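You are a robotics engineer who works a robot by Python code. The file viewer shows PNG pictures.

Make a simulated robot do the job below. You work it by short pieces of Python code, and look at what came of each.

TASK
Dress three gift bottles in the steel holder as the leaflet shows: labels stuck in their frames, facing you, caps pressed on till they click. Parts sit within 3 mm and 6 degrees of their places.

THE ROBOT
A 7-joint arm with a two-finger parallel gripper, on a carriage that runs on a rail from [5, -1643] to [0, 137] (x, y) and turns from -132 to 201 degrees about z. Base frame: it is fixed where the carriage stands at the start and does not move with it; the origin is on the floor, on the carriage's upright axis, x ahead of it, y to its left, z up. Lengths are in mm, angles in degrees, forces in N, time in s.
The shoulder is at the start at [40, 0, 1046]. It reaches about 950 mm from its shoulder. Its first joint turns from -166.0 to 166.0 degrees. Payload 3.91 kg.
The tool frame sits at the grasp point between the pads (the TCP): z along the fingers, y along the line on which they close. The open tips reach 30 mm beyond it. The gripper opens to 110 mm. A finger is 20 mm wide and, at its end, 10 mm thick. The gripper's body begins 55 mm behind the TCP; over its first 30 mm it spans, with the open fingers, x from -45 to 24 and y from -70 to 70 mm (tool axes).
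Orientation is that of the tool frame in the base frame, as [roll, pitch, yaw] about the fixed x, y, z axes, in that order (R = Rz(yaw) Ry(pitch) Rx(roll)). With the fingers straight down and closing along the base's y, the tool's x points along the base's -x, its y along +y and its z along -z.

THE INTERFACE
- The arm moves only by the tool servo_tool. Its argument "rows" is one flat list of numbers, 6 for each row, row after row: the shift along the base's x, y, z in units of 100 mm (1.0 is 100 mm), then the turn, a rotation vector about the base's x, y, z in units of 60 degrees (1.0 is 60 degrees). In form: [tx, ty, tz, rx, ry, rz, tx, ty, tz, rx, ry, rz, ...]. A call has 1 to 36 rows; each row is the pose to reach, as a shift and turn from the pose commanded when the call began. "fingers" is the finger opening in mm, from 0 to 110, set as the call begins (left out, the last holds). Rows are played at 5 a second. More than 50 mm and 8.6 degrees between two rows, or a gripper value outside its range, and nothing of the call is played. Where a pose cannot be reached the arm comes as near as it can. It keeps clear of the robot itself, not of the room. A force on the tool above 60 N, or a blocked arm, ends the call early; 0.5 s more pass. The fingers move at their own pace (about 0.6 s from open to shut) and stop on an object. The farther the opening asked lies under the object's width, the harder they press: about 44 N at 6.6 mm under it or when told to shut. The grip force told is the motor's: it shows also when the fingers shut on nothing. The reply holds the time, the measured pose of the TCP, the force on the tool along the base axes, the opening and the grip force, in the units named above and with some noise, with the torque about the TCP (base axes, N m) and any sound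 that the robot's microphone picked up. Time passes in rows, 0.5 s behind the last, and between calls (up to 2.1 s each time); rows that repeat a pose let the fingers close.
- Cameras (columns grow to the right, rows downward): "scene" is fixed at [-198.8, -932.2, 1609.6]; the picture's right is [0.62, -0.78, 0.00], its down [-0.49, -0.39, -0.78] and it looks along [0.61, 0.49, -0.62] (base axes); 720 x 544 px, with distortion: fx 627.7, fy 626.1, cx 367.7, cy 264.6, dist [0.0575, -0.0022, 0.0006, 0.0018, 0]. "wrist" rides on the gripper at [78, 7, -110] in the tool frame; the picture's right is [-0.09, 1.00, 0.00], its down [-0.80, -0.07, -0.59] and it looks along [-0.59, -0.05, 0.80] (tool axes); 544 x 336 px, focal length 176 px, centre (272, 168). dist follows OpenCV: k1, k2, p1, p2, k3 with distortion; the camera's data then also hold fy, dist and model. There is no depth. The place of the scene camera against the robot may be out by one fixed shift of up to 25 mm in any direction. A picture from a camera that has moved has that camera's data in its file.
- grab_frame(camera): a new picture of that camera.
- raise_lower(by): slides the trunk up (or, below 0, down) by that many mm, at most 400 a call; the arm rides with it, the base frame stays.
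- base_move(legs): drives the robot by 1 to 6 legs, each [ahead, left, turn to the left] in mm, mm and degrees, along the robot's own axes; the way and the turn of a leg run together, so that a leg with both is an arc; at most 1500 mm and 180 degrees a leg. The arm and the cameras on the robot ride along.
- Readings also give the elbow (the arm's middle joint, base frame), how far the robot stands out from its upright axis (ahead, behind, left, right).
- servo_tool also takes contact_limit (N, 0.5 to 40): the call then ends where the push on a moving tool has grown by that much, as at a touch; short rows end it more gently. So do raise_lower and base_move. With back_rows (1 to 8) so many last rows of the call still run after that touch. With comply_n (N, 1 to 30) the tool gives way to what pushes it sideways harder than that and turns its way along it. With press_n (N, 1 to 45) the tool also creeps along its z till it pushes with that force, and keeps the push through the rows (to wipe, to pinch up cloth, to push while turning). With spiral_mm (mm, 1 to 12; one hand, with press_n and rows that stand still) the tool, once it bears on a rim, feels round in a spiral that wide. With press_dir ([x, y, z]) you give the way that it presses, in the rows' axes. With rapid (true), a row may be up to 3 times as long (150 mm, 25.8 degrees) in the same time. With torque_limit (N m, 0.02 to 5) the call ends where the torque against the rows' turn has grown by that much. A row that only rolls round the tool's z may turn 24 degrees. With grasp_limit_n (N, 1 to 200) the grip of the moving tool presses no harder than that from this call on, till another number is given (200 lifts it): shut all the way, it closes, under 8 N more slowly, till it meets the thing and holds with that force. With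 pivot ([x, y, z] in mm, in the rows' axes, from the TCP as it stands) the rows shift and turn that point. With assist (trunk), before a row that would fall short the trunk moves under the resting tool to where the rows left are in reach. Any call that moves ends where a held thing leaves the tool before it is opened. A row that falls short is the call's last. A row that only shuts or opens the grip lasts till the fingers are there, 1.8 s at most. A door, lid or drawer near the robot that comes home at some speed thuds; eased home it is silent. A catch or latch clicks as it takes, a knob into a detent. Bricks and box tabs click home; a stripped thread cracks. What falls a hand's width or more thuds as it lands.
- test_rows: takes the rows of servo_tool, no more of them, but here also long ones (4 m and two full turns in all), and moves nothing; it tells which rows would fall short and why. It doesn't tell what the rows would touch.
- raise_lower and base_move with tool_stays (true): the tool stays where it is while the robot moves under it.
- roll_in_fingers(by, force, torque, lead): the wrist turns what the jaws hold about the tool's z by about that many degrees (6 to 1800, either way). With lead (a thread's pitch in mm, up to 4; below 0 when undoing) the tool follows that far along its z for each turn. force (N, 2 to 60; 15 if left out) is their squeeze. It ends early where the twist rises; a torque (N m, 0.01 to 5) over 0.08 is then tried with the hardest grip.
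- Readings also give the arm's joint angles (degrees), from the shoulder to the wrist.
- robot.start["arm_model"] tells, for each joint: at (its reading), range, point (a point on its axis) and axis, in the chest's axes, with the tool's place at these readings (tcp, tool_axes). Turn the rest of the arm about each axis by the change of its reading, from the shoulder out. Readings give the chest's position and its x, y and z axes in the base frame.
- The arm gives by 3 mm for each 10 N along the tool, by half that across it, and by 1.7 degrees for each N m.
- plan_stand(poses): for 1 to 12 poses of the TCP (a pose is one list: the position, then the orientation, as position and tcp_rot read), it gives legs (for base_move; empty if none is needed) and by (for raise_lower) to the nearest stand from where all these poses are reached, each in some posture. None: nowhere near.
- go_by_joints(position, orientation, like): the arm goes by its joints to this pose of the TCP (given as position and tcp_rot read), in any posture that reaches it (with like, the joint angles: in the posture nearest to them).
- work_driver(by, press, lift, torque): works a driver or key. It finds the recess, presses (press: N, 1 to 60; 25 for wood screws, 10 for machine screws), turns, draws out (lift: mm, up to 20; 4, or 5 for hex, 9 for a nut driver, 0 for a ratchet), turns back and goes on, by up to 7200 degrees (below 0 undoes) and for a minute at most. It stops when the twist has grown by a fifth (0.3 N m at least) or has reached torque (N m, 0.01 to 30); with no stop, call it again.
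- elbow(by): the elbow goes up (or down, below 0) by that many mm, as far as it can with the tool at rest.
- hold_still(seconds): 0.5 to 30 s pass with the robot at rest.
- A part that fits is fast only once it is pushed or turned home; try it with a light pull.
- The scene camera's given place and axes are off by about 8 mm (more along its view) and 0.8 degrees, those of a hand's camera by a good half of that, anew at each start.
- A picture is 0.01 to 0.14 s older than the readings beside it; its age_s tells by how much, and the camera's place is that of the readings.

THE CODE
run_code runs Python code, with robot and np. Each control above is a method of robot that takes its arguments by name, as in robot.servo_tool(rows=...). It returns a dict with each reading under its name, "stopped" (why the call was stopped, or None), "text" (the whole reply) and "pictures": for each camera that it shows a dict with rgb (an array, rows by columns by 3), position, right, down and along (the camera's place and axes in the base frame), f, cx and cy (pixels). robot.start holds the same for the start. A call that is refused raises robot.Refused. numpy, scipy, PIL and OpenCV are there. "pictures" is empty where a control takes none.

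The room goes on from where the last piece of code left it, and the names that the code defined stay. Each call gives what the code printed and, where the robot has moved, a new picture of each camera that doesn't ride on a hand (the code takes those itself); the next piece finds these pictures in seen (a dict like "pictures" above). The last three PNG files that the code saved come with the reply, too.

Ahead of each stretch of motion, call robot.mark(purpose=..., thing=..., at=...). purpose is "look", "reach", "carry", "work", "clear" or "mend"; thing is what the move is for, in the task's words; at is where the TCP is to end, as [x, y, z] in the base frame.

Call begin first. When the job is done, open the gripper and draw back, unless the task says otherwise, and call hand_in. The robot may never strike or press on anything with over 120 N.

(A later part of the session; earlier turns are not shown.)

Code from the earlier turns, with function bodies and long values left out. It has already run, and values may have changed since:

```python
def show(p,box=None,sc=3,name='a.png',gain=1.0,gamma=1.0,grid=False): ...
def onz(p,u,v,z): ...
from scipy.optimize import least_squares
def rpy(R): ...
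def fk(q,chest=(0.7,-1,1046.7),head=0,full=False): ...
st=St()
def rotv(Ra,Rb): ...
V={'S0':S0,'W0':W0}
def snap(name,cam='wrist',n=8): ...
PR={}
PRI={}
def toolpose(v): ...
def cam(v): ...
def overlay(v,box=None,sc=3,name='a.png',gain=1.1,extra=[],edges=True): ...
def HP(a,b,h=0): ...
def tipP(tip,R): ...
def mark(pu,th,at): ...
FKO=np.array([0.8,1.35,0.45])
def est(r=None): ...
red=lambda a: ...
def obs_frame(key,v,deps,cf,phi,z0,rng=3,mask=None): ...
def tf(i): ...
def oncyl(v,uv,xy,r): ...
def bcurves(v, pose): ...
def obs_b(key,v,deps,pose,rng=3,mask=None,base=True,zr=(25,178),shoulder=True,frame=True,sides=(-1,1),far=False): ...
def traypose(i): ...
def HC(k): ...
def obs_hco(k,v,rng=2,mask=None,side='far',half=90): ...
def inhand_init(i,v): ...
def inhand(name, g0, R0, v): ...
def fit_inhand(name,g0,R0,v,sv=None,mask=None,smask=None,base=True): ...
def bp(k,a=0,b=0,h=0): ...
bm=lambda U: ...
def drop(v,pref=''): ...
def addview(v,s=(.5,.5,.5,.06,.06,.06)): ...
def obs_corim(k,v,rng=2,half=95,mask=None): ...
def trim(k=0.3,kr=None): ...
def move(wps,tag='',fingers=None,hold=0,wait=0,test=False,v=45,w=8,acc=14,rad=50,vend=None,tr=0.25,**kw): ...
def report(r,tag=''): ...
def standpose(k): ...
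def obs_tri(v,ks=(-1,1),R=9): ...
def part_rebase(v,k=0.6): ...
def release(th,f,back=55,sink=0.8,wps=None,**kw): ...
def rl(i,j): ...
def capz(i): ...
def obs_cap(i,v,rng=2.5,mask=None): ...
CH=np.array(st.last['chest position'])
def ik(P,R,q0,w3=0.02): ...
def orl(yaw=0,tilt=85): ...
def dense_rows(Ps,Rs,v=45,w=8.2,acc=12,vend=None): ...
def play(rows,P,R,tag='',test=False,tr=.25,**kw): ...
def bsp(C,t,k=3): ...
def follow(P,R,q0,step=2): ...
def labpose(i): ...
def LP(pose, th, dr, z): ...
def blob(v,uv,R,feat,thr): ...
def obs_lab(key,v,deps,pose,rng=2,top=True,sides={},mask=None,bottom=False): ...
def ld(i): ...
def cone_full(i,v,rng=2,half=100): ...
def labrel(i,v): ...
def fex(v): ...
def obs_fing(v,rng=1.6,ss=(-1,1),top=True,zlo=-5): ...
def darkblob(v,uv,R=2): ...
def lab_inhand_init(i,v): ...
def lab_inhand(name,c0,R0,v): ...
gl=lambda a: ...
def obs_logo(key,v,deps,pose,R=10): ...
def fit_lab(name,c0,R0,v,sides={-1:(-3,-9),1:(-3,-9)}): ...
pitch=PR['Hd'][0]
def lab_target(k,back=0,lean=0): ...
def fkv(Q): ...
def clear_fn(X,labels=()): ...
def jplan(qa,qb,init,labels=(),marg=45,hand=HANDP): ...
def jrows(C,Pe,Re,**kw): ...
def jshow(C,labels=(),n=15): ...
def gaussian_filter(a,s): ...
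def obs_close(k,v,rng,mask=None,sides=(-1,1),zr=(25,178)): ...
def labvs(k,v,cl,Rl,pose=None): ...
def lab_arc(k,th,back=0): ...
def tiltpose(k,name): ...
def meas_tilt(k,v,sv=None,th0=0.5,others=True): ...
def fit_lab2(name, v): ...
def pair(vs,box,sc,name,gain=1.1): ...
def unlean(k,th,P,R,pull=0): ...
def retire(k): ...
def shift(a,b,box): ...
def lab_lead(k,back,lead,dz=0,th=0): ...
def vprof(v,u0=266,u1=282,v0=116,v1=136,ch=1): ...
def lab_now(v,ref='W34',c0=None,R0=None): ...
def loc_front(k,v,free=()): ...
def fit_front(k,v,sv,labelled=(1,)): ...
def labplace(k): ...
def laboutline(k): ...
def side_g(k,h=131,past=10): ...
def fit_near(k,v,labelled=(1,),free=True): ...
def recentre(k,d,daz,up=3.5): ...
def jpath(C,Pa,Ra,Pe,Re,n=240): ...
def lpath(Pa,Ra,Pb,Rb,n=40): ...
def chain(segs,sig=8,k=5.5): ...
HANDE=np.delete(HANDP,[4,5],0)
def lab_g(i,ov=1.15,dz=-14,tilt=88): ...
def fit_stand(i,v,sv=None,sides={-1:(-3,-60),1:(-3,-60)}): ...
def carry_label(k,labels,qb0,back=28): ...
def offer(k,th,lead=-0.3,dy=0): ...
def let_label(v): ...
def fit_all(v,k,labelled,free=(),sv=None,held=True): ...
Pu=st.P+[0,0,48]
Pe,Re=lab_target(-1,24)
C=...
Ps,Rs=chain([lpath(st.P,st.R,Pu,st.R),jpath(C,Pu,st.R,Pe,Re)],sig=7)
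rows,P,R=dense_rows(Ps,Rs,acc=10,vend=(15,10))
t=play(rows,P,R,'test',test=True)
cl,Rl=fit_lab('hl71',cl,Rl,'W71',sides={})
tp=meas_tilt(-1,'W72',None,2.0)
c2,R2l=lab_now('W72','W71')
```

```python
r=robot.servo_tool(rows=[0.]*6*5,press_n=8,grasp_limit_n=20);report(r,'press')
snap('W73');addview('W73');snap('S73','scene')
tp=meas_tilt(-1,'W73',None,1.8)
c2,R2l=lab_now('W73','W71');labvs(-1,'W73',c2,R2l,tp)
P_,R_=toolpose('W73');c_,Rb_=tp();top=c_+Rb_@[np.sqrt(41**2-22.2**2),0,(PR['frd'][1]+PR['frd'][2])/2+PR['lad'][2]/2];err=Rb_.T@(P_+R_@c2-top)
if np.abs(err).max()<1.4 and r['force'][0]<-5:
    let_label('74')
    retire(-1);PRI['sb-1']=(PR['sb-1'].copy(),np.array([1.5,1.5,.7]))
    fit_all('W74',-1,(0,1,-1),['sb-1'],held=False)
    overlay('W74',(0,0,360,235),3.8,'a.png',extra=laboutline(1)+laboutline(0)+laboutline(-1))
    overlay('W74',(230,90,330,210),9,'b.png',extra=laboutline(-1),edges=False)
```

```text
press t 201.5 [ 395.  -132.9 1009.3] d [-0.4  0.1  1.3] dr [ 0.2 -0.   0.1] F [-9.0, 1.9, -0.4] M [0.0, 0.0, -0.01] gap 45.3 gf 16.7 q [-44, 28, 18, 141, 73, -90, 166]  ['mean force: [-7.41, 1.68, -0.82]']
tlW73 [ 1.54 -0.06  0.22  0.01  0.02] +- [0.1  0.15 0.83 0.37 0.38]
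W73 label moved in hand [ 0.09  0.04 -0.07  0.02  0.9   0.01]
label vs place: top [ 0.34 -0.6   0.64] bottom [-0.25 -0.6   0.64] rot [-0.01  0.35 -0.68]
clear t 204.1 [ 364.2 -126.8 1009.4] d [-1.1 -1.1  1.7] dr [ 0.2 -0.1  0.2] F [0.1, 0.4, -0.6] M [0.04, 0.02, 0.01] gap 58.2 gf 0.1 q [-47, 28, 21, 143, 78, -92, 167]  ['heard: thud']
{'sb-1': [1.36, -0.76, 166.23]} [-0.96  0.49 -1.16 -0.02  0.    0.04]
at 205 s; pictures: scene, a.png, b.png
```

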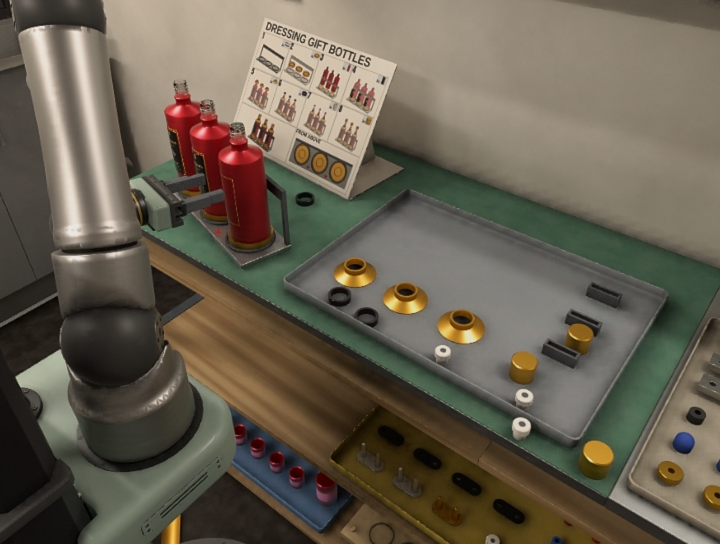

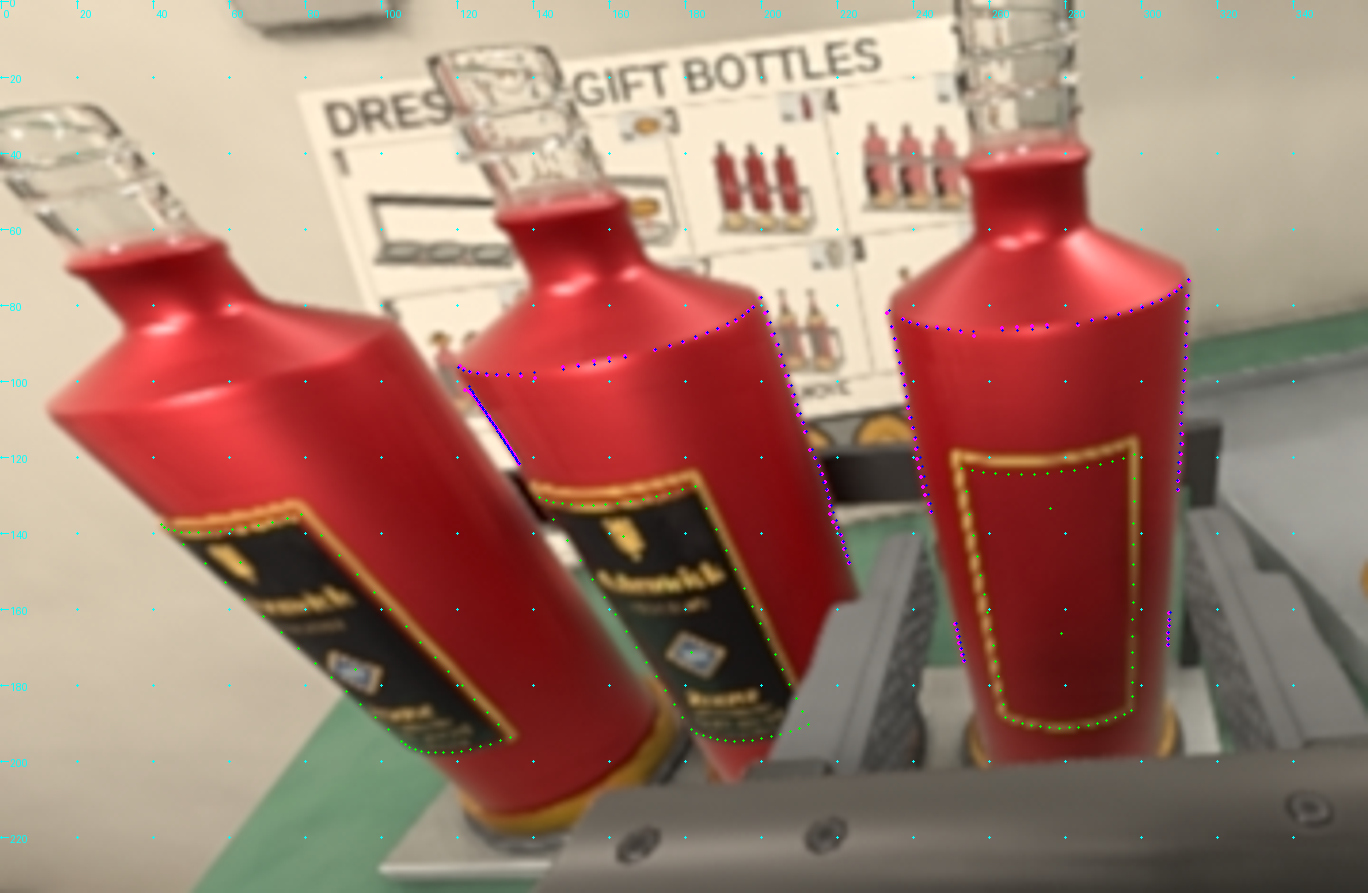

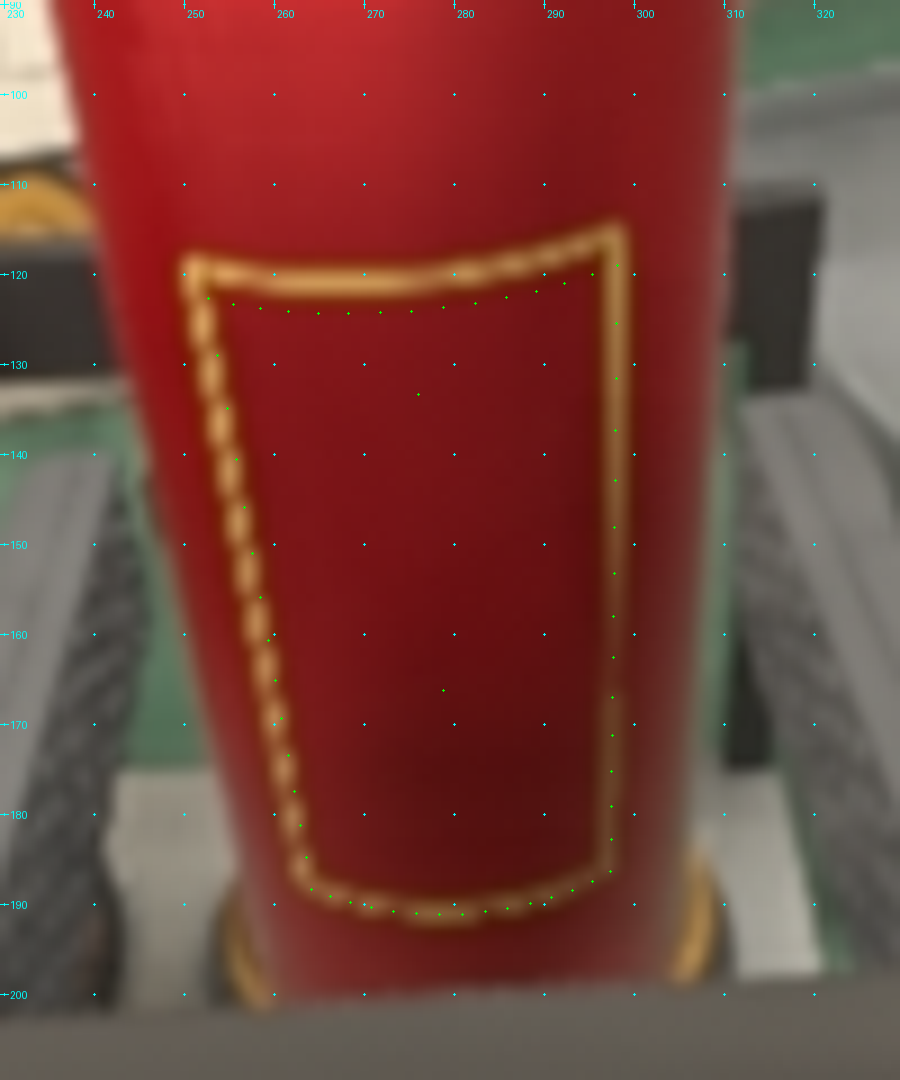

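```python
show(V['S74'],(90,440,330,544),6,'a.png',gain=1.5,gamma=.8,grid=20);show(V['S73'],(90,440,330,544),6,'b.png',gain=1.5,gamma=.8,grid=20)
show(V['S0'],None,2,'c.png',gain=1.4,gamma=.8)
c=cam('S74')
for uv in [(168,518),(180,516),(163,543),(178,543)]:
    print(uv,[np.round(onz(c,np.array(uv,float),z),0).tolist() for z in(0,30,100,200)])
print(st.last['text'])
```

```text
Traceback (most recent call last):
  File "code117", line 5, in <module>
    print(uv,[np.round(onz(c,np.array(uv,float),z),0).tolist() for z in(0,30,100,200)])
                       ~~~^^^^^^^^^^^^^^^^^^^^^^^^
TypeError: onz() missing 1 required positional argument: 'z'
at 205 s; pictures: a.png, b.png, c.png
```

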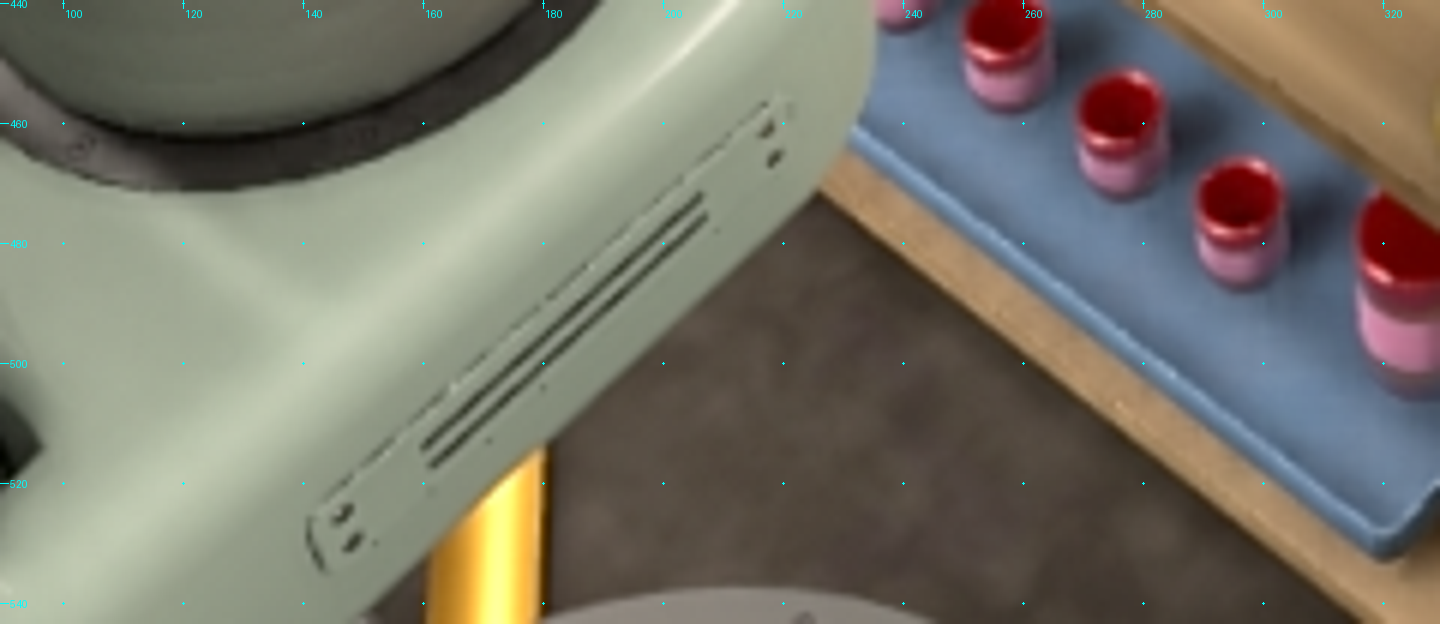

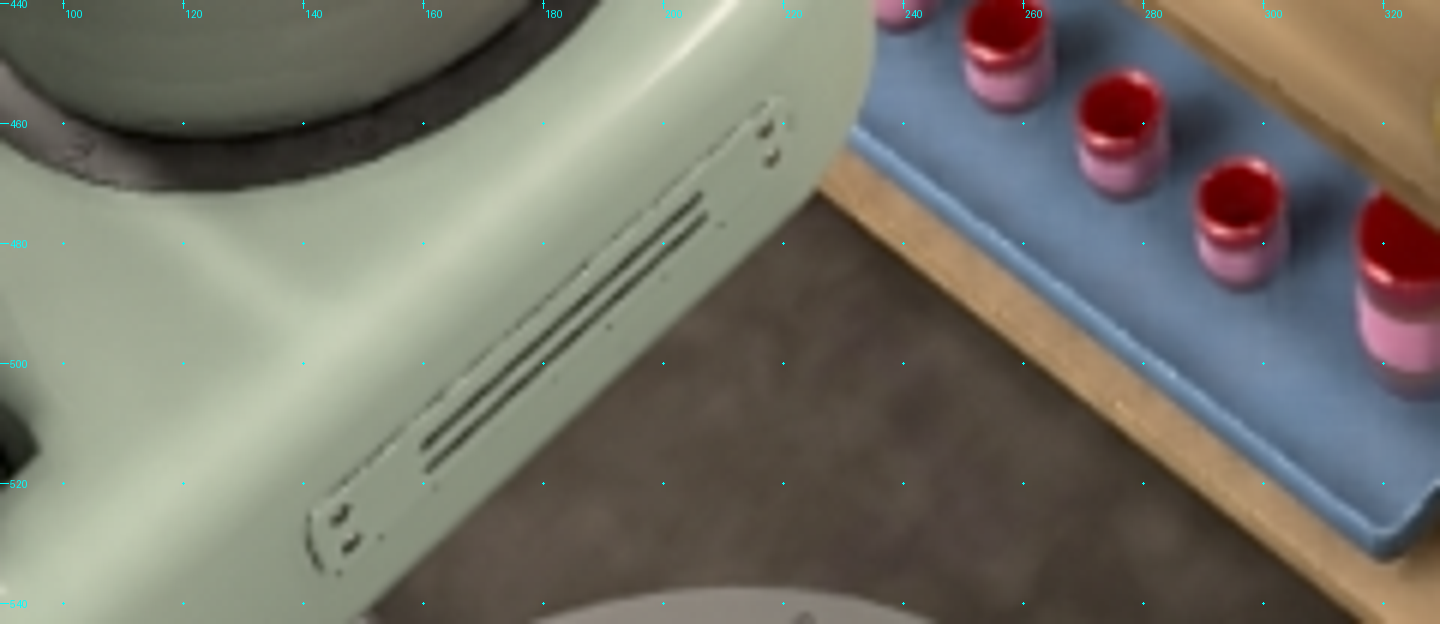

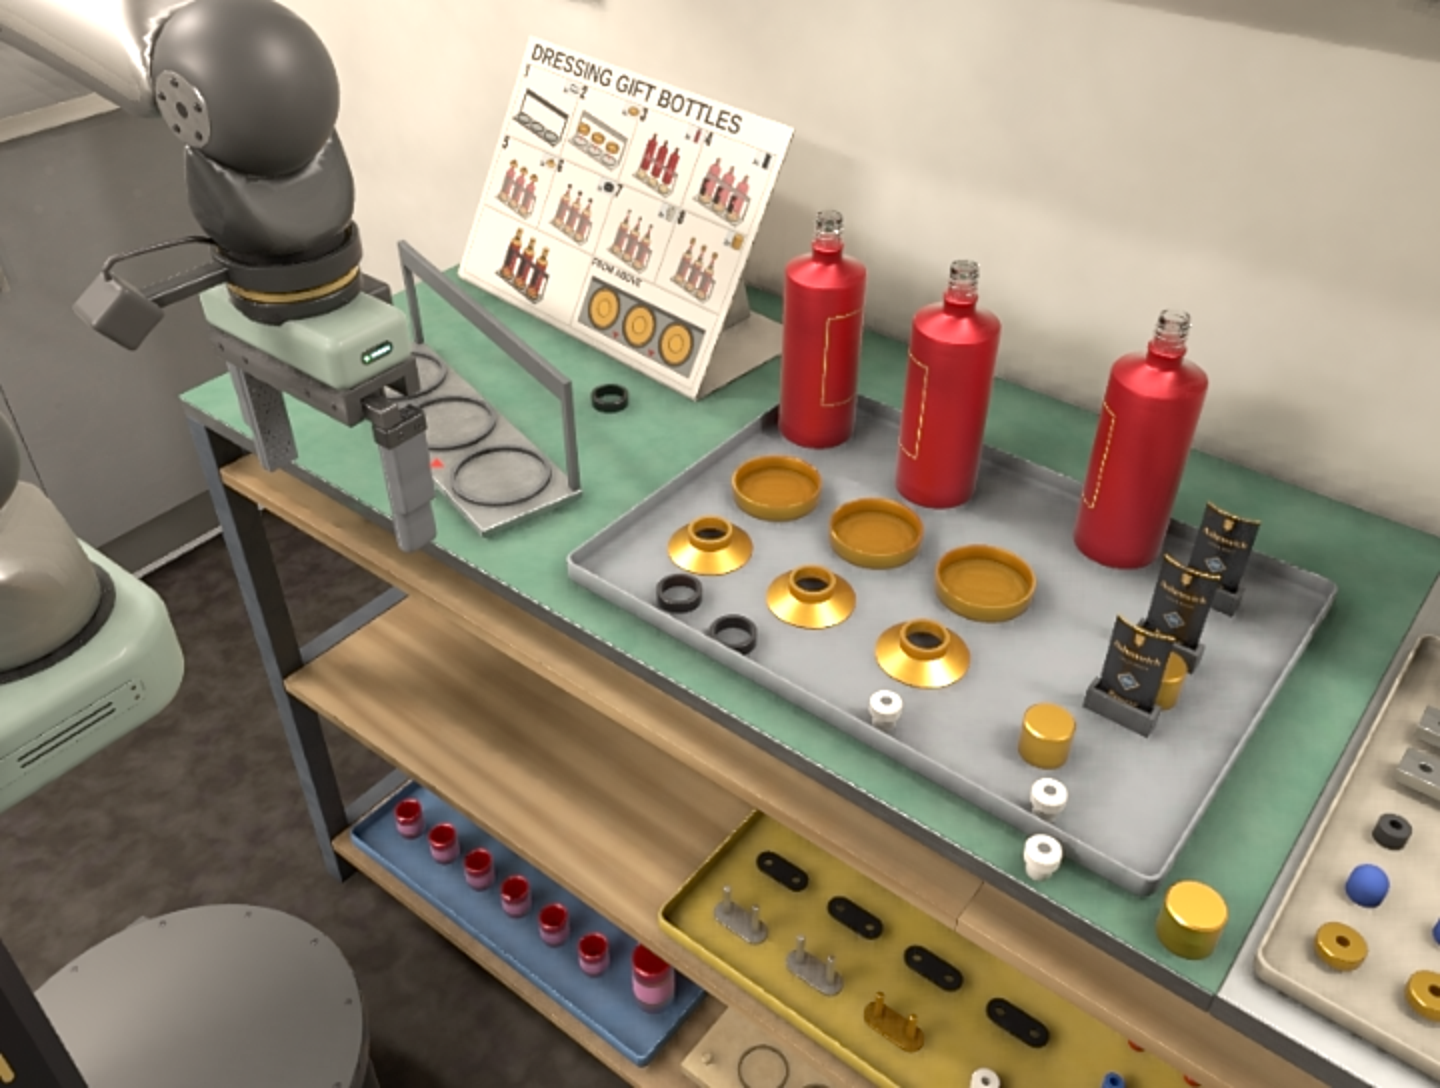

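```python
c=cam('S74')
for uv in [(161,528),(180.5,514),(160.5,543),(180,543)]:
    print(uv,[np.round(onz(c,*uv,z),0).tolist() for z in(0,10,30,100,200)])
print(st.last['text'])
c0=cam('S0')
for nm,uv in [('base top far',(112,452)),('base top right',(180,500)),('base top left',(20,492)),('leg foot',(171,440))]:
    print(nm,[np.round(onz(c0,*uv,z),0).tolist() for z in(0,100,200,250,300,350)])
print(robot.start['arm_model'])
print([k for k in dir(robot) if not k.startswith('_')])
```

```text
(161, 528) [[163.0, 16.0, 0.0], [160.0, 10.0, 10.0], [156.0, -2.0, 30.0], [140.0, -44.0, 100.0], [117.0, -103.0, 200.0]]
(180.5, 514) [[219.0, 7.0, 0.0], [216.0, 1.0, 10.0], [211.0, -11.0, 30.0], [192.0, -52.0, 100.0], [166.0, -111.0, 200.0]]
(160.5, 543) [[137.0, -16.0, 0.0], [135.0, -22.0, 10.0], [130.0, -33.0, 30.0], [115.0, -74.0, 100.0], [94.0, -131.0, 200.0]]
(180, 543) [[167.0, -56.0, 0.0], [165.0, -61.0, 10.0], [160.0, -72.0, 30.0], [144.0, -111.0, 100.0], [121.0, -166.0, 200.0]]
time_s: 204.1
position: [363.9, -126.7, 1007.8]
tcp_rot: [-179.0, -85.4, -14.4]
force: [0.1, 0.4, -0.6]
moment: [0.04, 0.02, 0.01]
finger_gap: 58.2
gripper_force: 0.1
joint angles: [-47.1, 27.7, 20.7, 142.7, 78.4, -92.5, 167.4]
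elbow: [175.4, -200.0, 1367.3]
joints allow a turn about the tool's z of: [0.0, -340.0]
trunk travel left (down, up): [-490.0, 100.0]
robot x, y, heading: [0.9, -361.1, 0.2]
stands out: [402.0, 209.0, 709.0, 1492.0]
chest position: [0.7, -362.5, 1047.0]
chest axes: [[1.0, 0.0007, 0.0], [-0.0007, 1.0, 0.0], [0.0, 0.0, 1.0]]
heard: thud
base top far [[222.0, 319.0, 0.0], [195.0, 241.0, 100.0], [169.0, 162.0, 200.0], [155.0, 123.0, 250.0], [142.0, 84.0, 300.0], [128.0, 44.0, 350.0]]
base top right [[244.0, 40.0, 0.0], [216.0, -21.0, 100.0], [188.0, -82.0, 200.0], [174.0, -112.0, 250.0], [160.0, -143.0, 300.0], [146.0, -174.0, 350.0]]
base top left [[-4.0, 407.0, 0.0], [-17.0, 323.0, 100.0], [-29.0, 239.0, 200.0], [-35.0, 197.0, 250.0], [-42.0, 155.0, 300.0], [-48.0, 113.0, 350.0]]
leg foot [[353.0, 217.0, 0.0], [318.0, 145.0, 100.0], [283.0, 73.0, 200.0], [265.0, 37.0, 250.0], [248.0, 1.0, 300.0], [231.0, -36.0, 350.0]]
{'at': [39.45, 5.46, -44.26, 95.65, 3.86, 80.45, -84.24], 'range': [[-164.0, 164.0], [-84.0, 118.0], [-147.0, 147.0], [2.0, 147.0], [-164.0, 164.0], [-115.0, 115.0], [-172.0, 172.0]], 'point': [[40.0, 0.0, -160.0], [40.0, 0.0, 0.0], [48.4, -6.9, 113.5], [72.0, -60.5, 375.7], [86.6, -179.5, 393.8], [110.9, -419.6, 353.2], [110.9, -419.7, 283.2]], 'axis': [[0.0, 0.0, -1.0], [0.6355, 0.7721, 0.0], [0.0735, -0.0605, 0.9955], [0.9915, 0.1116, -0.0664], [0.0993, -0.9811, -0.1659], [0.9949, 0.1007, 0.0], [0.0, -0.0001, -1.0]], 'slides': [False, False, False, False, False, False, False], 'tcp': [110.9, -419.7, 148.2], 'tool_axes': [[-1.0, -0.0003, 0.0], [-0.0003, 1.0, -0.0001], [0.0, -0.0001, -1.0]]}
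['Refused', 'start']
at 205 s; pictures: none, as the robot has not moved
```

```python
print(CH,FKO)
print('cabinet',[onz(c0,*uv,0).round(0) for uv in[(70,290),(110,265)]])
uA=np.array([np.cos(np.radians(50)),np.sin(np.radians(50)),0]);cF=np.array([172.5,-13.5,0])
Rf=orl(50,55);tipF=cF-28*uA+[0,0,10.5];Pf=tipP(tipF,Rf)
CH0=CH.copy()
for y,z in[(-520,647),(-545,647),(-580,647),(-545,557)]:
    CH=np.array([.7,y,z]);q,e=ik(Pf,Rf,[-88,105,0,70,40,-60,120]);P_,R_,pts=fk(q,CH,full=True)
    print(y,z,q.round(0),round(e,2),'elbow',pts[3].round(0),'wrist',pts[5].round(0),'r',np.linalg.norm(pts[5][:2]-CH[:2]).round(0))
CH=CH0
print(robot.plan_stand(poses=[np.r_[Pf,rpy(Rf)].tolist()]))
```

```text
[-2.0000e-01 -3.6190e+02  1.0462e+03] [0.8  1.35 0.45]
cabinet [array([ 554., 1067.,    0.]), array([ 737., 1081.,    0.])]
-520 647 [-73. 109.  16.  83.  24. -72. 169.] 0.01 elbow [ 135. -184.  491.] wrist [  30. -184.  145.] r 337.0
-545 647 [-74. 108.  17.  79.  26. -69. 167.] 0.01 elbow [ 128. -207.  492.] wrist [  30. -184.  145.] r 362.0
-580 647 [-75. 109.  17.  73.  28. -64. 164.] 0.01 elbow [ 118. -240.  491.] wrist [  30. -184.  145.] r 397.0
-545 557 [-70.  96.  19.  97.  27. -74. 166.] 0.01 elbow [ 155. -188.  484.] wrist [  30. -184.  145.] r 362.0
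{'stopped': None, 'text': 'legs: [[0.4, -72.7, 0.0]]\nby: -400.0', 'legs': [[0.4, -72.7, 0.0]], 'by': -400.0, 'pictures': {}}
at 205 s; pictures: scene
```

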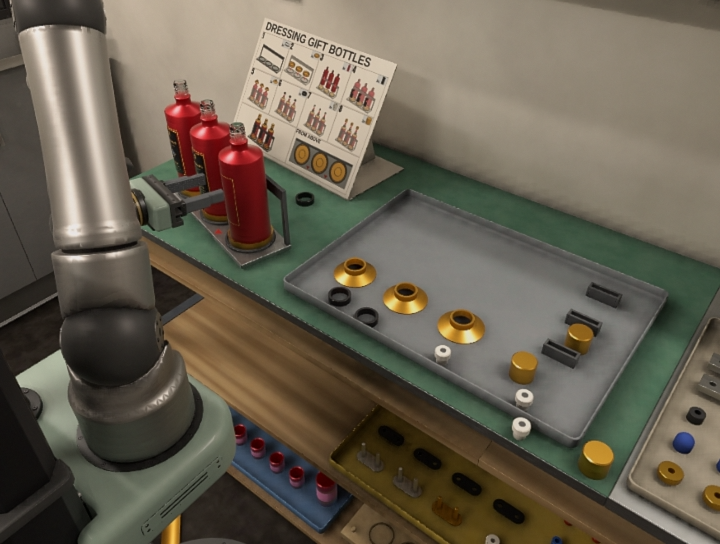

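```python
def ik3(P,R,q0,q3):
    q0=np.array(q0,float)
    def f(q):
        p,r=fk(q,CH);return np.r_[p+FKO-P,3*rotv(R,r),q[2]-q3,.002*(q-q0)]
    o=least_squares(f,q0);return o.x
CH=np.array([.7,-520,647.])
for az in(45,50,55):
    for q3 in(-20,0,20): print(az,q3,ik3(Pf,orl(az,55),[-88,105,0,70,40,-60,120],q3).round(0))
CH=CH0
# pose before the base and trunk move
dB=np.array([0,-160,-400.]);tipPre=tipF-55*Rf[:,2]+[0,0,45]
Pa=tipP(tipPre-dB,Rf);qn=np.array(st.last['joint angles']);qb=ik3(Pa,Rf,[-88,105,0,70,40,-60,150],5);print(tipPre,qb.round(0))
def clear2(X):
    a=335-X[...,0];b=X[...,2]-870;tb=np.where((a>0)&(b>0),np.hypot(a,b),np.maximum(a,b))
    d=[tb]
    def cyl(c,r,top):
        a=np.linalg.norm(X[...,:2]-c[:2],axis=-1)-r;b=X[...,2]-top;return np.where((a>0)&(b>0),np.hypot(a,b),np.maximum(a,b))
    for k in(-1,0,1): d+=[cyl(HP(0,k*pitch),41,1065),cyl(HP(0,k*pitch),20,1115)]
    return np.min(d,0)
clear_old=clear_fn
clear_fn=lambda X,labels=():clear2(X)
C=jplan(qn,qb,[qn+(qb-qn)*t+np.array([-25,0,-10,0,0,0,-5])*np.sin(np.pi*t) for t in(.2,.4,.6,.8)],hand=HANDE,q4=144,marg=60);jshow(C,(),13)
clear_fn=clear_old
```

```text
45 -20 [-116.  110.  -20.   81.   60.  -42.  204.]
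45 0 [-94. 106.   0.  81.  45. -60. 186.]
45 20 [-71. 110.  20.  81.  27. -74. 166.]
50 -20 [-115.  110.  -20.   83.   52.  -45.  208.]
50 0 [-92. 106.   0.  83.  38. -62. 187.]
50 20 [-68. 110.  20.  83.  21. -74. 164.]
55 -20 [-114.  110.  -20.   84.   45.  -48.  210.]
55 0 [-90. 106.   0.  84.  31. -64. 187.]
55 20 [-66. 110.  20.  84.  14. -73. 162.]
[125.54220378 -69.46212235  87.046704  ] [-91.  95.   5. 102.  38. -72. 188.]
[-47.  28.  21. 143.  78. -92. 167.] tip [ 392. -133. 1007.] z [ 0.97 -0.23 -0.08] clear 15.0
[-57.  32.  17. 144.  81. -93. 172.] tip [ 356. -111.  976.] z [ 0.98 -0.16 -0.09] clear 24.0
[-66.  37.  15. 144.  83. -92. 177.] tip [322. -90. 944.] z [ 0.99 -0.08 -0.11] clear 26.0
[-74.  43.  13. 143.  83. -91. 180.] tip [291. -70. 908.] z [ 0.99  0.01 -0.15] clear 58.0
[-80.  49.  11. 141.  81. -89. 183.] tip [265. -50. 868.] z [ 0.98  0.1  -0.19] clear 67.0
[-84.  54.  10. 139.  78. -86. 185.] tip [245. -31. 824.] z [ 0.95  0.18 -0.24] clear 83.0
[-87.  60.   8. 135.  74. -83. 187.] tip [228. -12. 777.] z [ 0.92  0.25 -0.3 ] clear 99.0
[-89.  66.   7. 131.  68. -81. 187.] tip [213.   7. 727.] z [ 0.87  0.32 -0.36] clear 111.0
[-90.  72.   6. 126.  63. -79. 188.] tip [197.  25. 677.] z [ 0.82  0.39 -0.42] clear 123.0
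[-91.  78.   6. 121.  57. -77. 188.] tip [180.  42. 629.] z [ 0.76  0.45 -0.46] clear 137.0
[-91.  84.   5. 115.  51. -76. 188.] tip [162.  58. 581.] z [ 0.7   0.51 -0.5 ] clear 152.0
[-91.  90.   5. 109.  45. -74. 188.] tip [144.  75. 534.] z [ 0.62  0.57 -0.54] clear 168.0
[-91.  95.   5. 102.  38. -72. 188.] tip [126.  91. 487.] z [ 0.53  0.63 -0.57] clear 184.0
at 205 s; pictures: none, as the robot has not moved
```

```python
qb=ik3(Pa,Rf,[-70,100,20,90,25,-74,165],24);print(qb.round(0))
clear_fn=lambda X,labels=():clear2(X)
C=jplan(qn,qb,[qn+(qb-qn)*t+np.array([-15,0,5,0,0,0,0])*np.sin(np.pi*t) for t in(.2,.4,.6,.8)],hand=HANDE,q4=144,marg=60);jshow(C,(),13)
clear_fn=clear_old
Q=bsp(C,np.linspace(0,1,13));_,_,pts=fkv(Q);print('elbow',pts[3].round(0).tolist());print('wrist',pts[5].round(0).tolist())
part_rebase('W74',.5)
Ps,Rs=chain([jpath(C,st.P,st.R,Pa,Rf)],sig=7);rows,P,R=dense_rows(Ps,Rs)
t=play(rows,P,R,'test',test=True)
```

```text
[-65. 102.  24. 102.  21. -85. 164.]
[-47.  28.  21. 143.  78. -92. 167.] tip [ 392. -133. 1007.] z [ 0.97 -0.23 -0.08] clear 15.0
[-56.  31.  18. 144.  81. -92. 167.] tip [ 356. -109.  978.] z [ 0.98 -0.15 -0.11] clear 25.0
[-64.  36.  17. 144.  82. -91. 167.] tip [322. -86. 947.] z [ 0.99 -0.06 -0.14] clear 30.0
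[-71.  41.  15. 143.  81. -90. 167.] tip [292. -64. 911.] z [ 0.98  0.03 -0.18] clear 58.0
[-75.  46.  15. 142.  79. -88. 167.] tip [267. -43. 872.] z [ 0.97  0.11 -0.24] clear 64.0
[-78.  52.  14. 139.  75. -86. 167.] tip [248. -23. 827.] z [ 0.94  0.19 -0.29] clear 79.0
[-79.  59.  14. 136.  69. -85. 167.] tip [232.  -5. 779.] z [ 0.9   0.27 -0.35] clear 91.0
[-79.  65.  14. 132.  62. -84. 167.] tip [218.  13. 728.] z [ 0.85  0.33 -0.41] clear 102.0
[-78.  72.  15. 127.  55. -84. 167.] tip [203.  30. 677.] z [ 0.79  0.4  -0.47] clear 114.0
[-76.  79.  16. 122.  48. -85. 168.] tip [186.  46. 628.] z [ 0.73  0.46 -0.5 ] clear 129.0
[-73.  86.  18. 116.  40. -86. 167.] tip [167.  62. 580.] z [ 0.67  0.52 -0.53] clear 146.0
[-70.  94.  21. 110.  31. -87. 166.] tip [146.  76. 533.] z [ 0.6   0.58 -0.55] clear 164.0
[-65. 102.  24. 102.  21. -85. 164.] tip [126.  91. 487.] z [ 0.53  0.63 -0.57] clear 184.0
elbow [[172.0, -200.0, 1366.0], [156.0, -165.0, 1352.0], [138.0, -130.0, 1333.0], [121.0, -98.0, 1310.0], [106.0, -69.0, 1282.0], [98.0, -44.0, 1249.0], [96.0, -23.0, 1212.0], [101.0, -6.0, 1172.0], [111.0, 4.0, 1128.0], [124.0, 9.0, 1082.0], [140.0, 7.0, 1035.0], [158.0, -4.0, 986.0], [178.0, -24.0, 935.0]]
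wrist [[164.0, -80.0, 1025.0], [124.0, -75.0, 1003.0], [89.0, -73.0, 980.0], [61.0, -72.0, 954.0], [40.0, -71.0, 926.0], [27.0, -70.0, 895.0], [21.0, -69.0, 861.0], [18.0, -67.0, 825.0], [16.0, -65.0, 786.0], [13.0, -64.0, 745.0], [9.0, -63.0, 704.0], [4.0, -61.0, 663.0], [1.0, -58.0, 621.0]]
test 18 rows every row is in reach
at 205 s; pictures: scene
```

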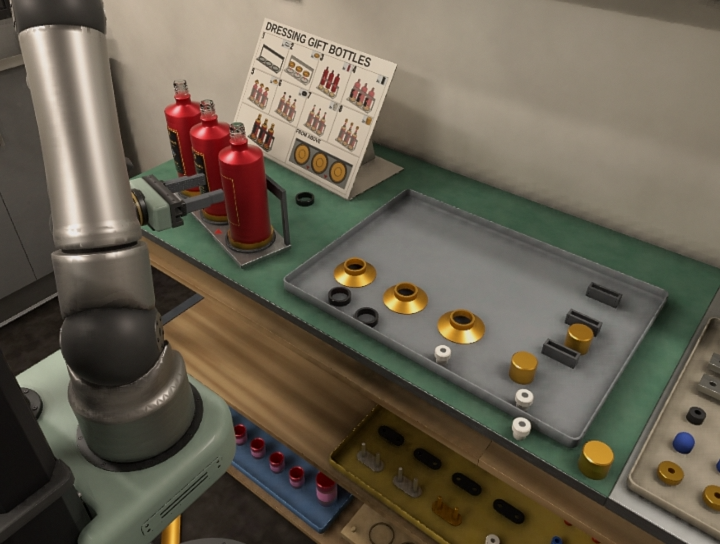

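```python
mark('mend','label',tipP(tipPre,Rf))
r=play(rows,P,R,'to aisle',fingers=66)
if not r['stopped']:
    c_before=np.array(r['chest position']);e_before=est(r)
    r=robot.base_move(legs=[[0,-160,0]]);st.P=st.P+np.array(r['chest position'])-c_before;report(r,'base');print(r['text'])
    snap('S75','scene');snap('W75');addview('W75');show(V['W75'],None,2.5,'a.png',gain=1.3,gamma=.8);show(V['S75'],None,2,'b.png',gain=1.4,gamma=.8)
```

```text
to aisle t 209.1 [110.7  73.1 505. ] d [1.  1.4 0.8] dr [-0.2  0.   0.2] F [0.0, -0.5, -0.7] M [-0.03, -0.01, 0.0] gap 66.5 gf 0.1 q [-63, 102, 25, 103, 20, -86, 161]  
base t 210.6 [110.8 -83.8 504.4] d [ 0.3  1.3 -0. ] dr [-0.2  0.   0.2] F [-1.0, 0.9, 0.1] M [0.05, 0.02, 0.01] gap 66.5 gf 0.1 q [-63, 102, 26, 102, 20, -85, 161]  
time_s: 210.6
position: [111.7, -83.9, 503.3]
tcp_rot: [179.8, -54.8, 50.4]
force: [-1.0, 0.9, 0.1]
moment: [0.05, 0.02, 0.01]
finger_gap: 66.5
gripper_force: 0.1
joint angles: [-63.4, 102.1, 25.5, 102.5, 19.9, -85.4, 161.3]
elbow: [190.8, -185.5, 931.9]
trunk travel left (down, up): [-489.0, 101.0]
robot x, y, heading: [1.4, -518.5, -0.0]
stands out: [269.0, 209.0, 866.0, 1335.0]
chest position: [1.0, -519.4, 1044.8]
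chest axes: [[1.0, -0.0007, 0.0001], [0.0007, 1.0, 0.0], [-0.0001, 0.0, 1.0]]
at 211 s; pictures: scene, a.png, b.png
```

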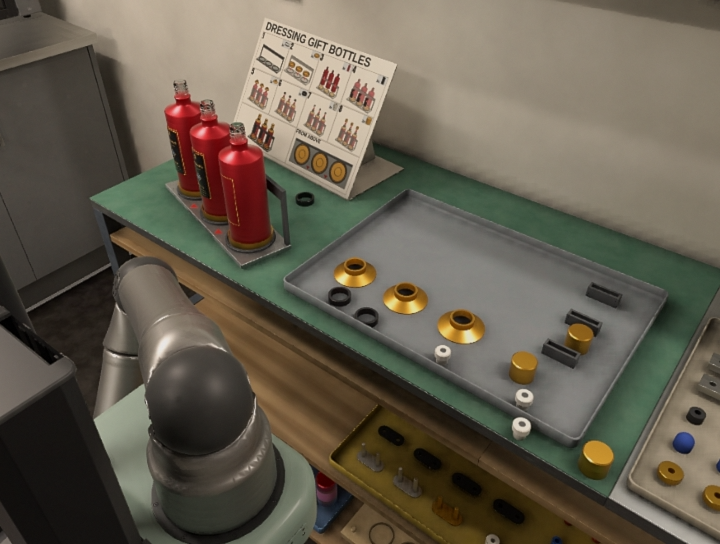

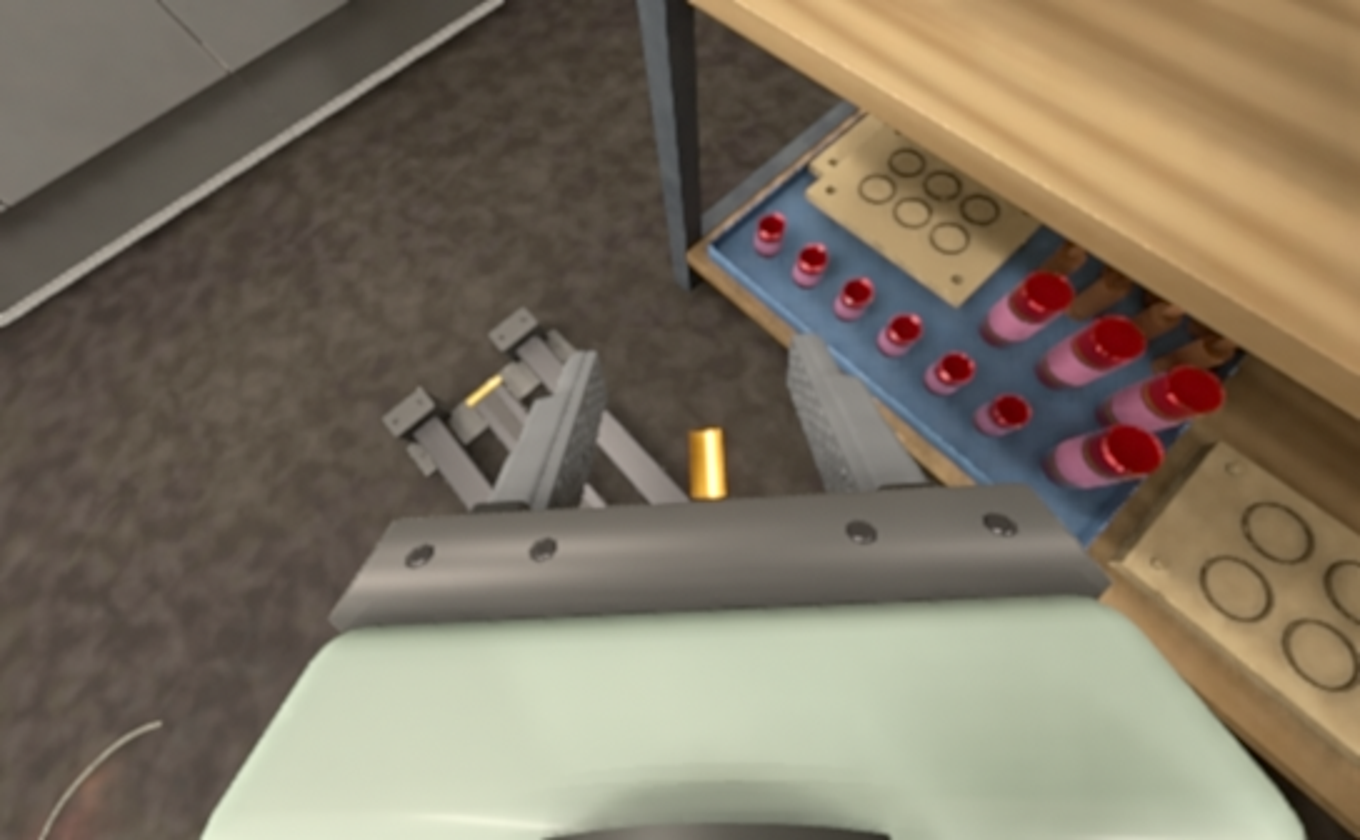

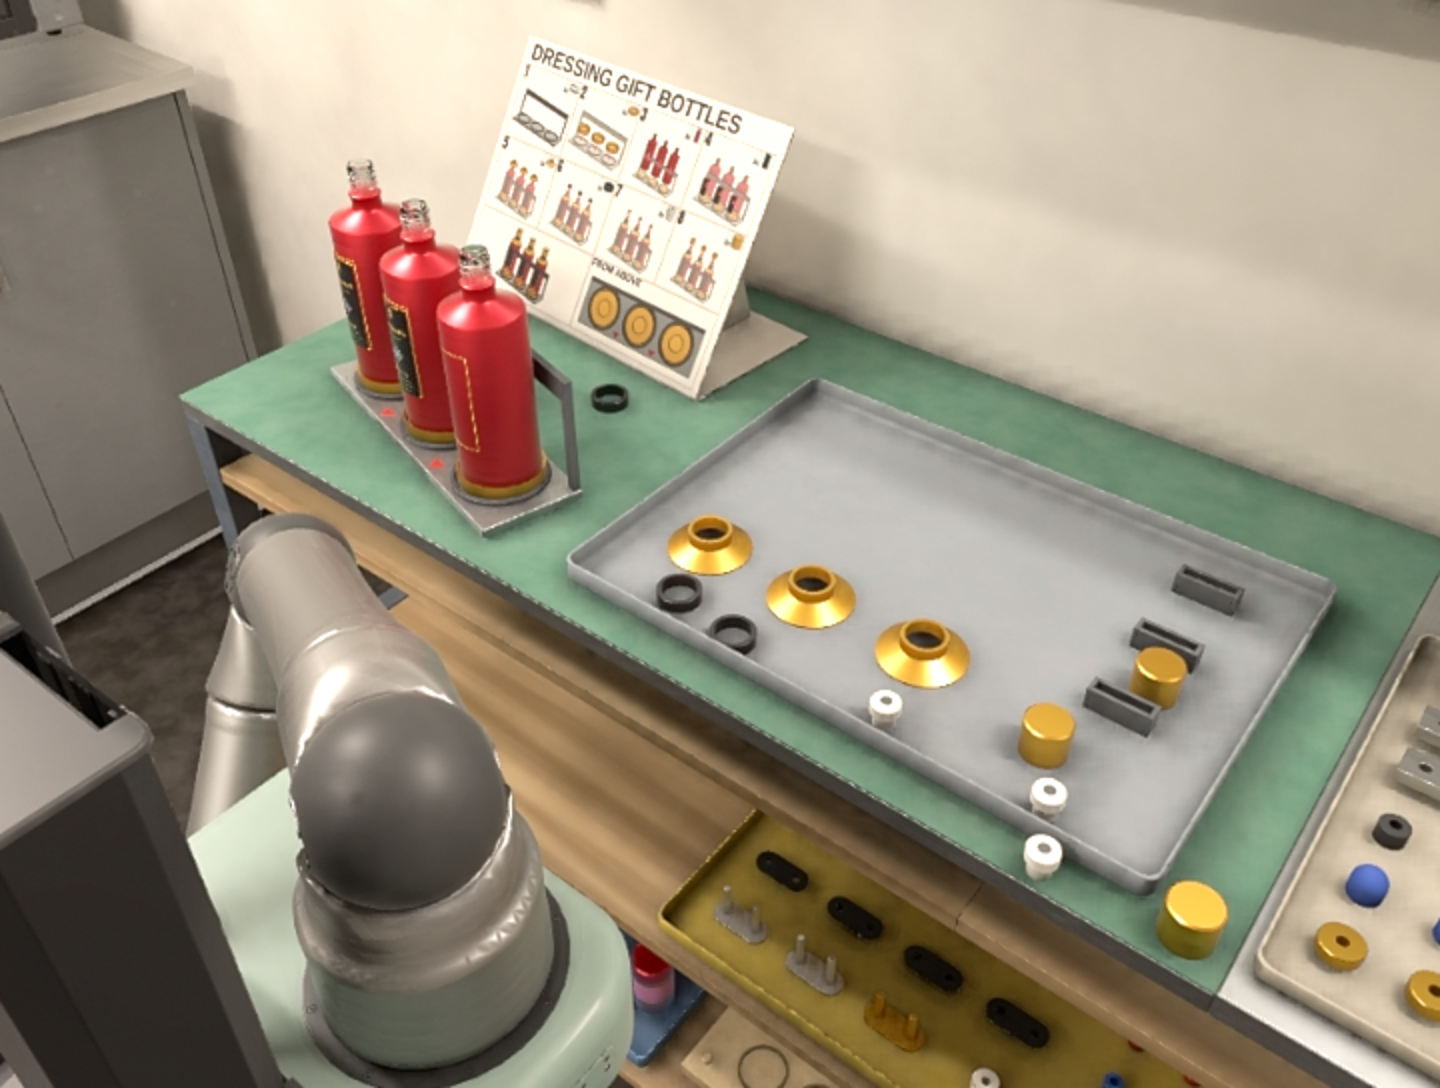

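```python
snap('W75',n=16);CH=np.array(st.last['chest position'])
overlay('W75',(140,110,310,215),8,'a.png',gain=1.4)
c=cam('W75');print(c['position'].round(0))
for nm,uv in [('lab far L',(276,172.5)),('lab far R',(288.5,171)),('lab near L',(277,199)),('lab near R',(290.5,198.5)),('rail R edge a',(240,163)),('rail R edge b',(276,199)),('rail R left edge',(260,200)),('rail L',(196,200))]:
    print(nm,[onz(c,*uv,z).round(0).tolist() for z in(0,8,30,50)])
```

```text
[  85. -117.  632.]
lab far L [[188.0, 37.0, 0.0], [187.0, 35.0, 8.0], [183.0, 30.0, 30.0], [180.0, 25.0, 50.0]]
lab far R [[226.0, 9.0, 0.0], [224.0, 8.0, 8.0], [219.0, 3.0, 30.0], [215.0, -1.0, 50.0]]
lab near L [[123.0, -37.0, 0.0], [123.0, -38.0, 8.0], [122.0, -41.0, 30.0], [120.0, -44.0, 50.0]]
lab near R [[160.0, -69.0, 0.0], [159.0, -70.0, 8.0], [156.0, -71.0, 30.0], [154.0, -73.0, 50.0]]
rail R edge a [[113.0, 162.0, 0.0], [113.0, 158.0, 8.0], [112.0, 149.0, 30.0], [111.0, 140.0, 50.0]]
rail R edge b [[121.0, -35.0, 0.0], [120.0, -36.0, 8.0], [119.0, -39.0, 30.0], [118.0, -41.0, 50.0]]
rail R left edge [[76.0, 2.0, 0.0], [77.0, 0.0, 8.0], [77.0, -4.0, 30.0], [77.0, -8.0, 50.0]]
rail L [[-98.0, 165.0, 0.0], [-95.0, 161.0, 8.0], [-89.0, 151.0, 30.0], [-83.0, 142.0, 50.0]]
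at 211 s; pictures: a.png
```

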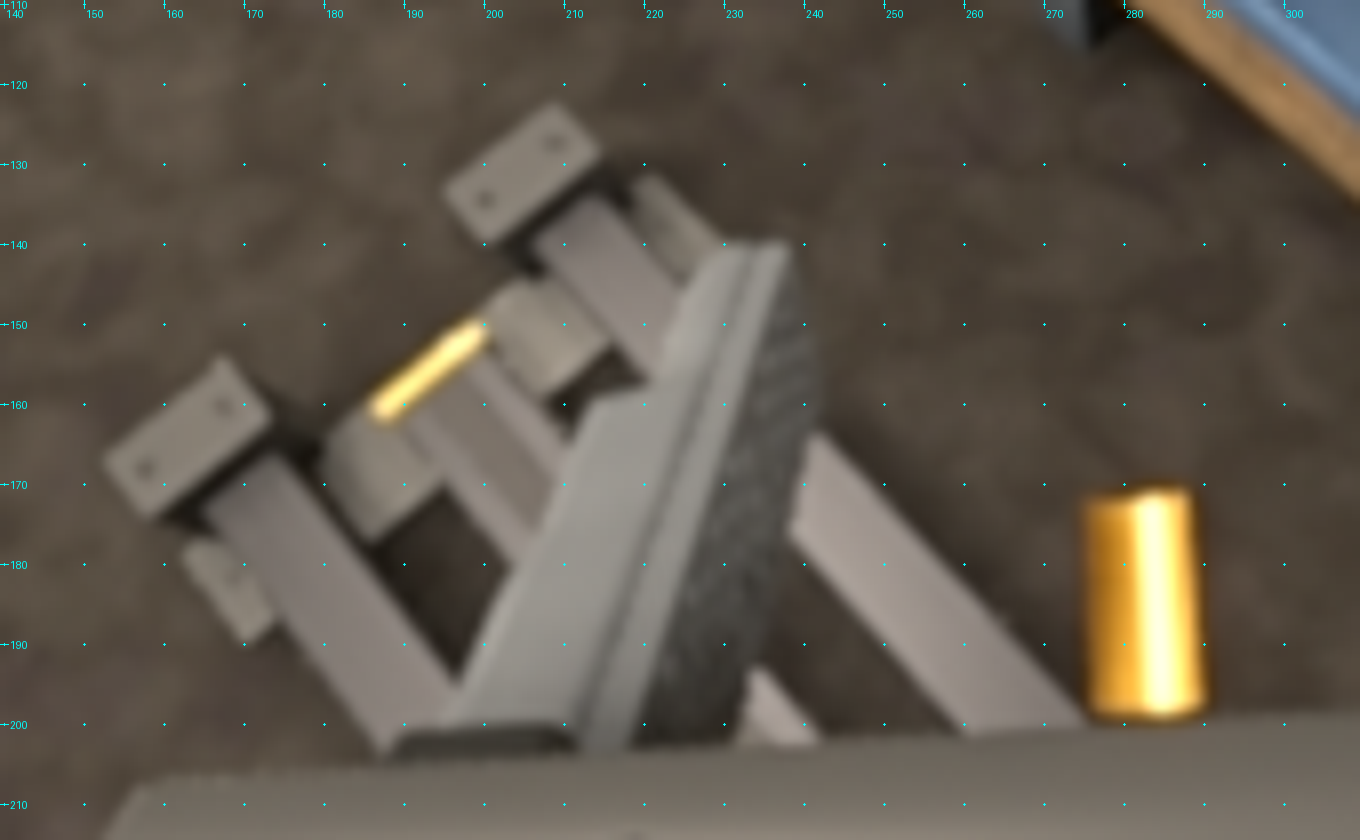

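```python
for nm,uv in [('L outer a',(164.7,173.5)),('L outer b',(187.5,203)),('R outer a',(214.5,134.3)),('R outer b',(242,163.5)),('R outer c',(275,199)),('R inner a',(206,139.5)),('R inner b',(238,176)),('R inner c',(260,201)),('L inner a',(174,166.5)),('L inner b',(196.5,194)),('yellow L',(186.3,161.5)),('yellow R',(200,150.3)),('scr L1',(157.7,168)),('scr L2',(167.5,160.2)),('scr R1',(200.2,134.3)),('scr R2',(209,127.2)),('tie L',(162.3,178.3)),('tie R',(220.5,131))]:
    print(nm,[onz(c,*uv,z)[:2].round(0).tolist() for z in(0,20,40,60)])
show(V['S0'],(0,420,220,544),6,'a.png',gain=1.8,gamma=.7,grid=20)
```

```text
L outer a [[-131.0, 337.0], [-124.0, 323.0], [-117.0, 308.0], [-110.0, 294.0]]
L outer b [[-128.0, 178.0], [-121.0, 168.0], [-114.0, 159.0], [-107.0, 150.0]]
R outer a [[116.0, 334.0], [115.0, 320.0], [114.0, 306.0], [113.0, 291.0]]
R outer b [[118.0, 155.0], [117.0, 146.0], [116.0, 138.0], [115.0, 129.0]]
R outer c [[118.0, -32.0], [117.0, -35.0], [116.0, -38.0], [115.0, -41.0]]
R inner a [[76.0, 340.0], [77.0, 326.0], [77.0, 311.0], [77.0, 297.0]]
R inner b [[75.0, 127.0], [75.0, 119.0], [75.0, 111.0], [76.0, 104.0]]
R inner c [[74.0, -1.0], [74.0, -5.0], [75.0, -8.0], [75.0, -12.0]]
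L inner a [[-87.0, 335.0], [-82.0, 321.0], [-76.0, 307.0], [-71.0, 292.0]]
L inner b [[-83.0, 182.0], [-78.0, 172.0], [-73.0, 163.0], [-67.0, 153.0]]
yellow L [[-39.0, 318.0], [-35.0, 304.0], [-31.0, 290.0], [-27.0, 277.0]]
yellow R [[30.0, 318.0], [32.0, 305.0], [33.0, 291.0], [35.0, 277.0]]
scr L1 [[-140.0, 377.0], [-133.0, 362.0], [-126.0, 346.0], [-119.0, 330.0]]
scr L2 [[-93.0, 377.0], [-87.0, 362.0], [-81.0, 346.0], [-76.0, 330.0]]
scr R1 [[73.0, 378.0], [73.0, 362.0], [73.0, 346.0], [74.0, 331.0]]
scr R2 [[120.0, 378.0], [118.0, 362.0], [117.0, 347.0], [116.0, 331.0]]
tie L [[-148.0, 327.0], [-141.0, 313.0], [-134.0, 299.0], [-126.0, 285.0]]
tie R [[144.0, 328.0], [142.0, 314.0], [140.0, 300.0], [138.0, 286.0]]
at 211 s; pictures: a.png
```

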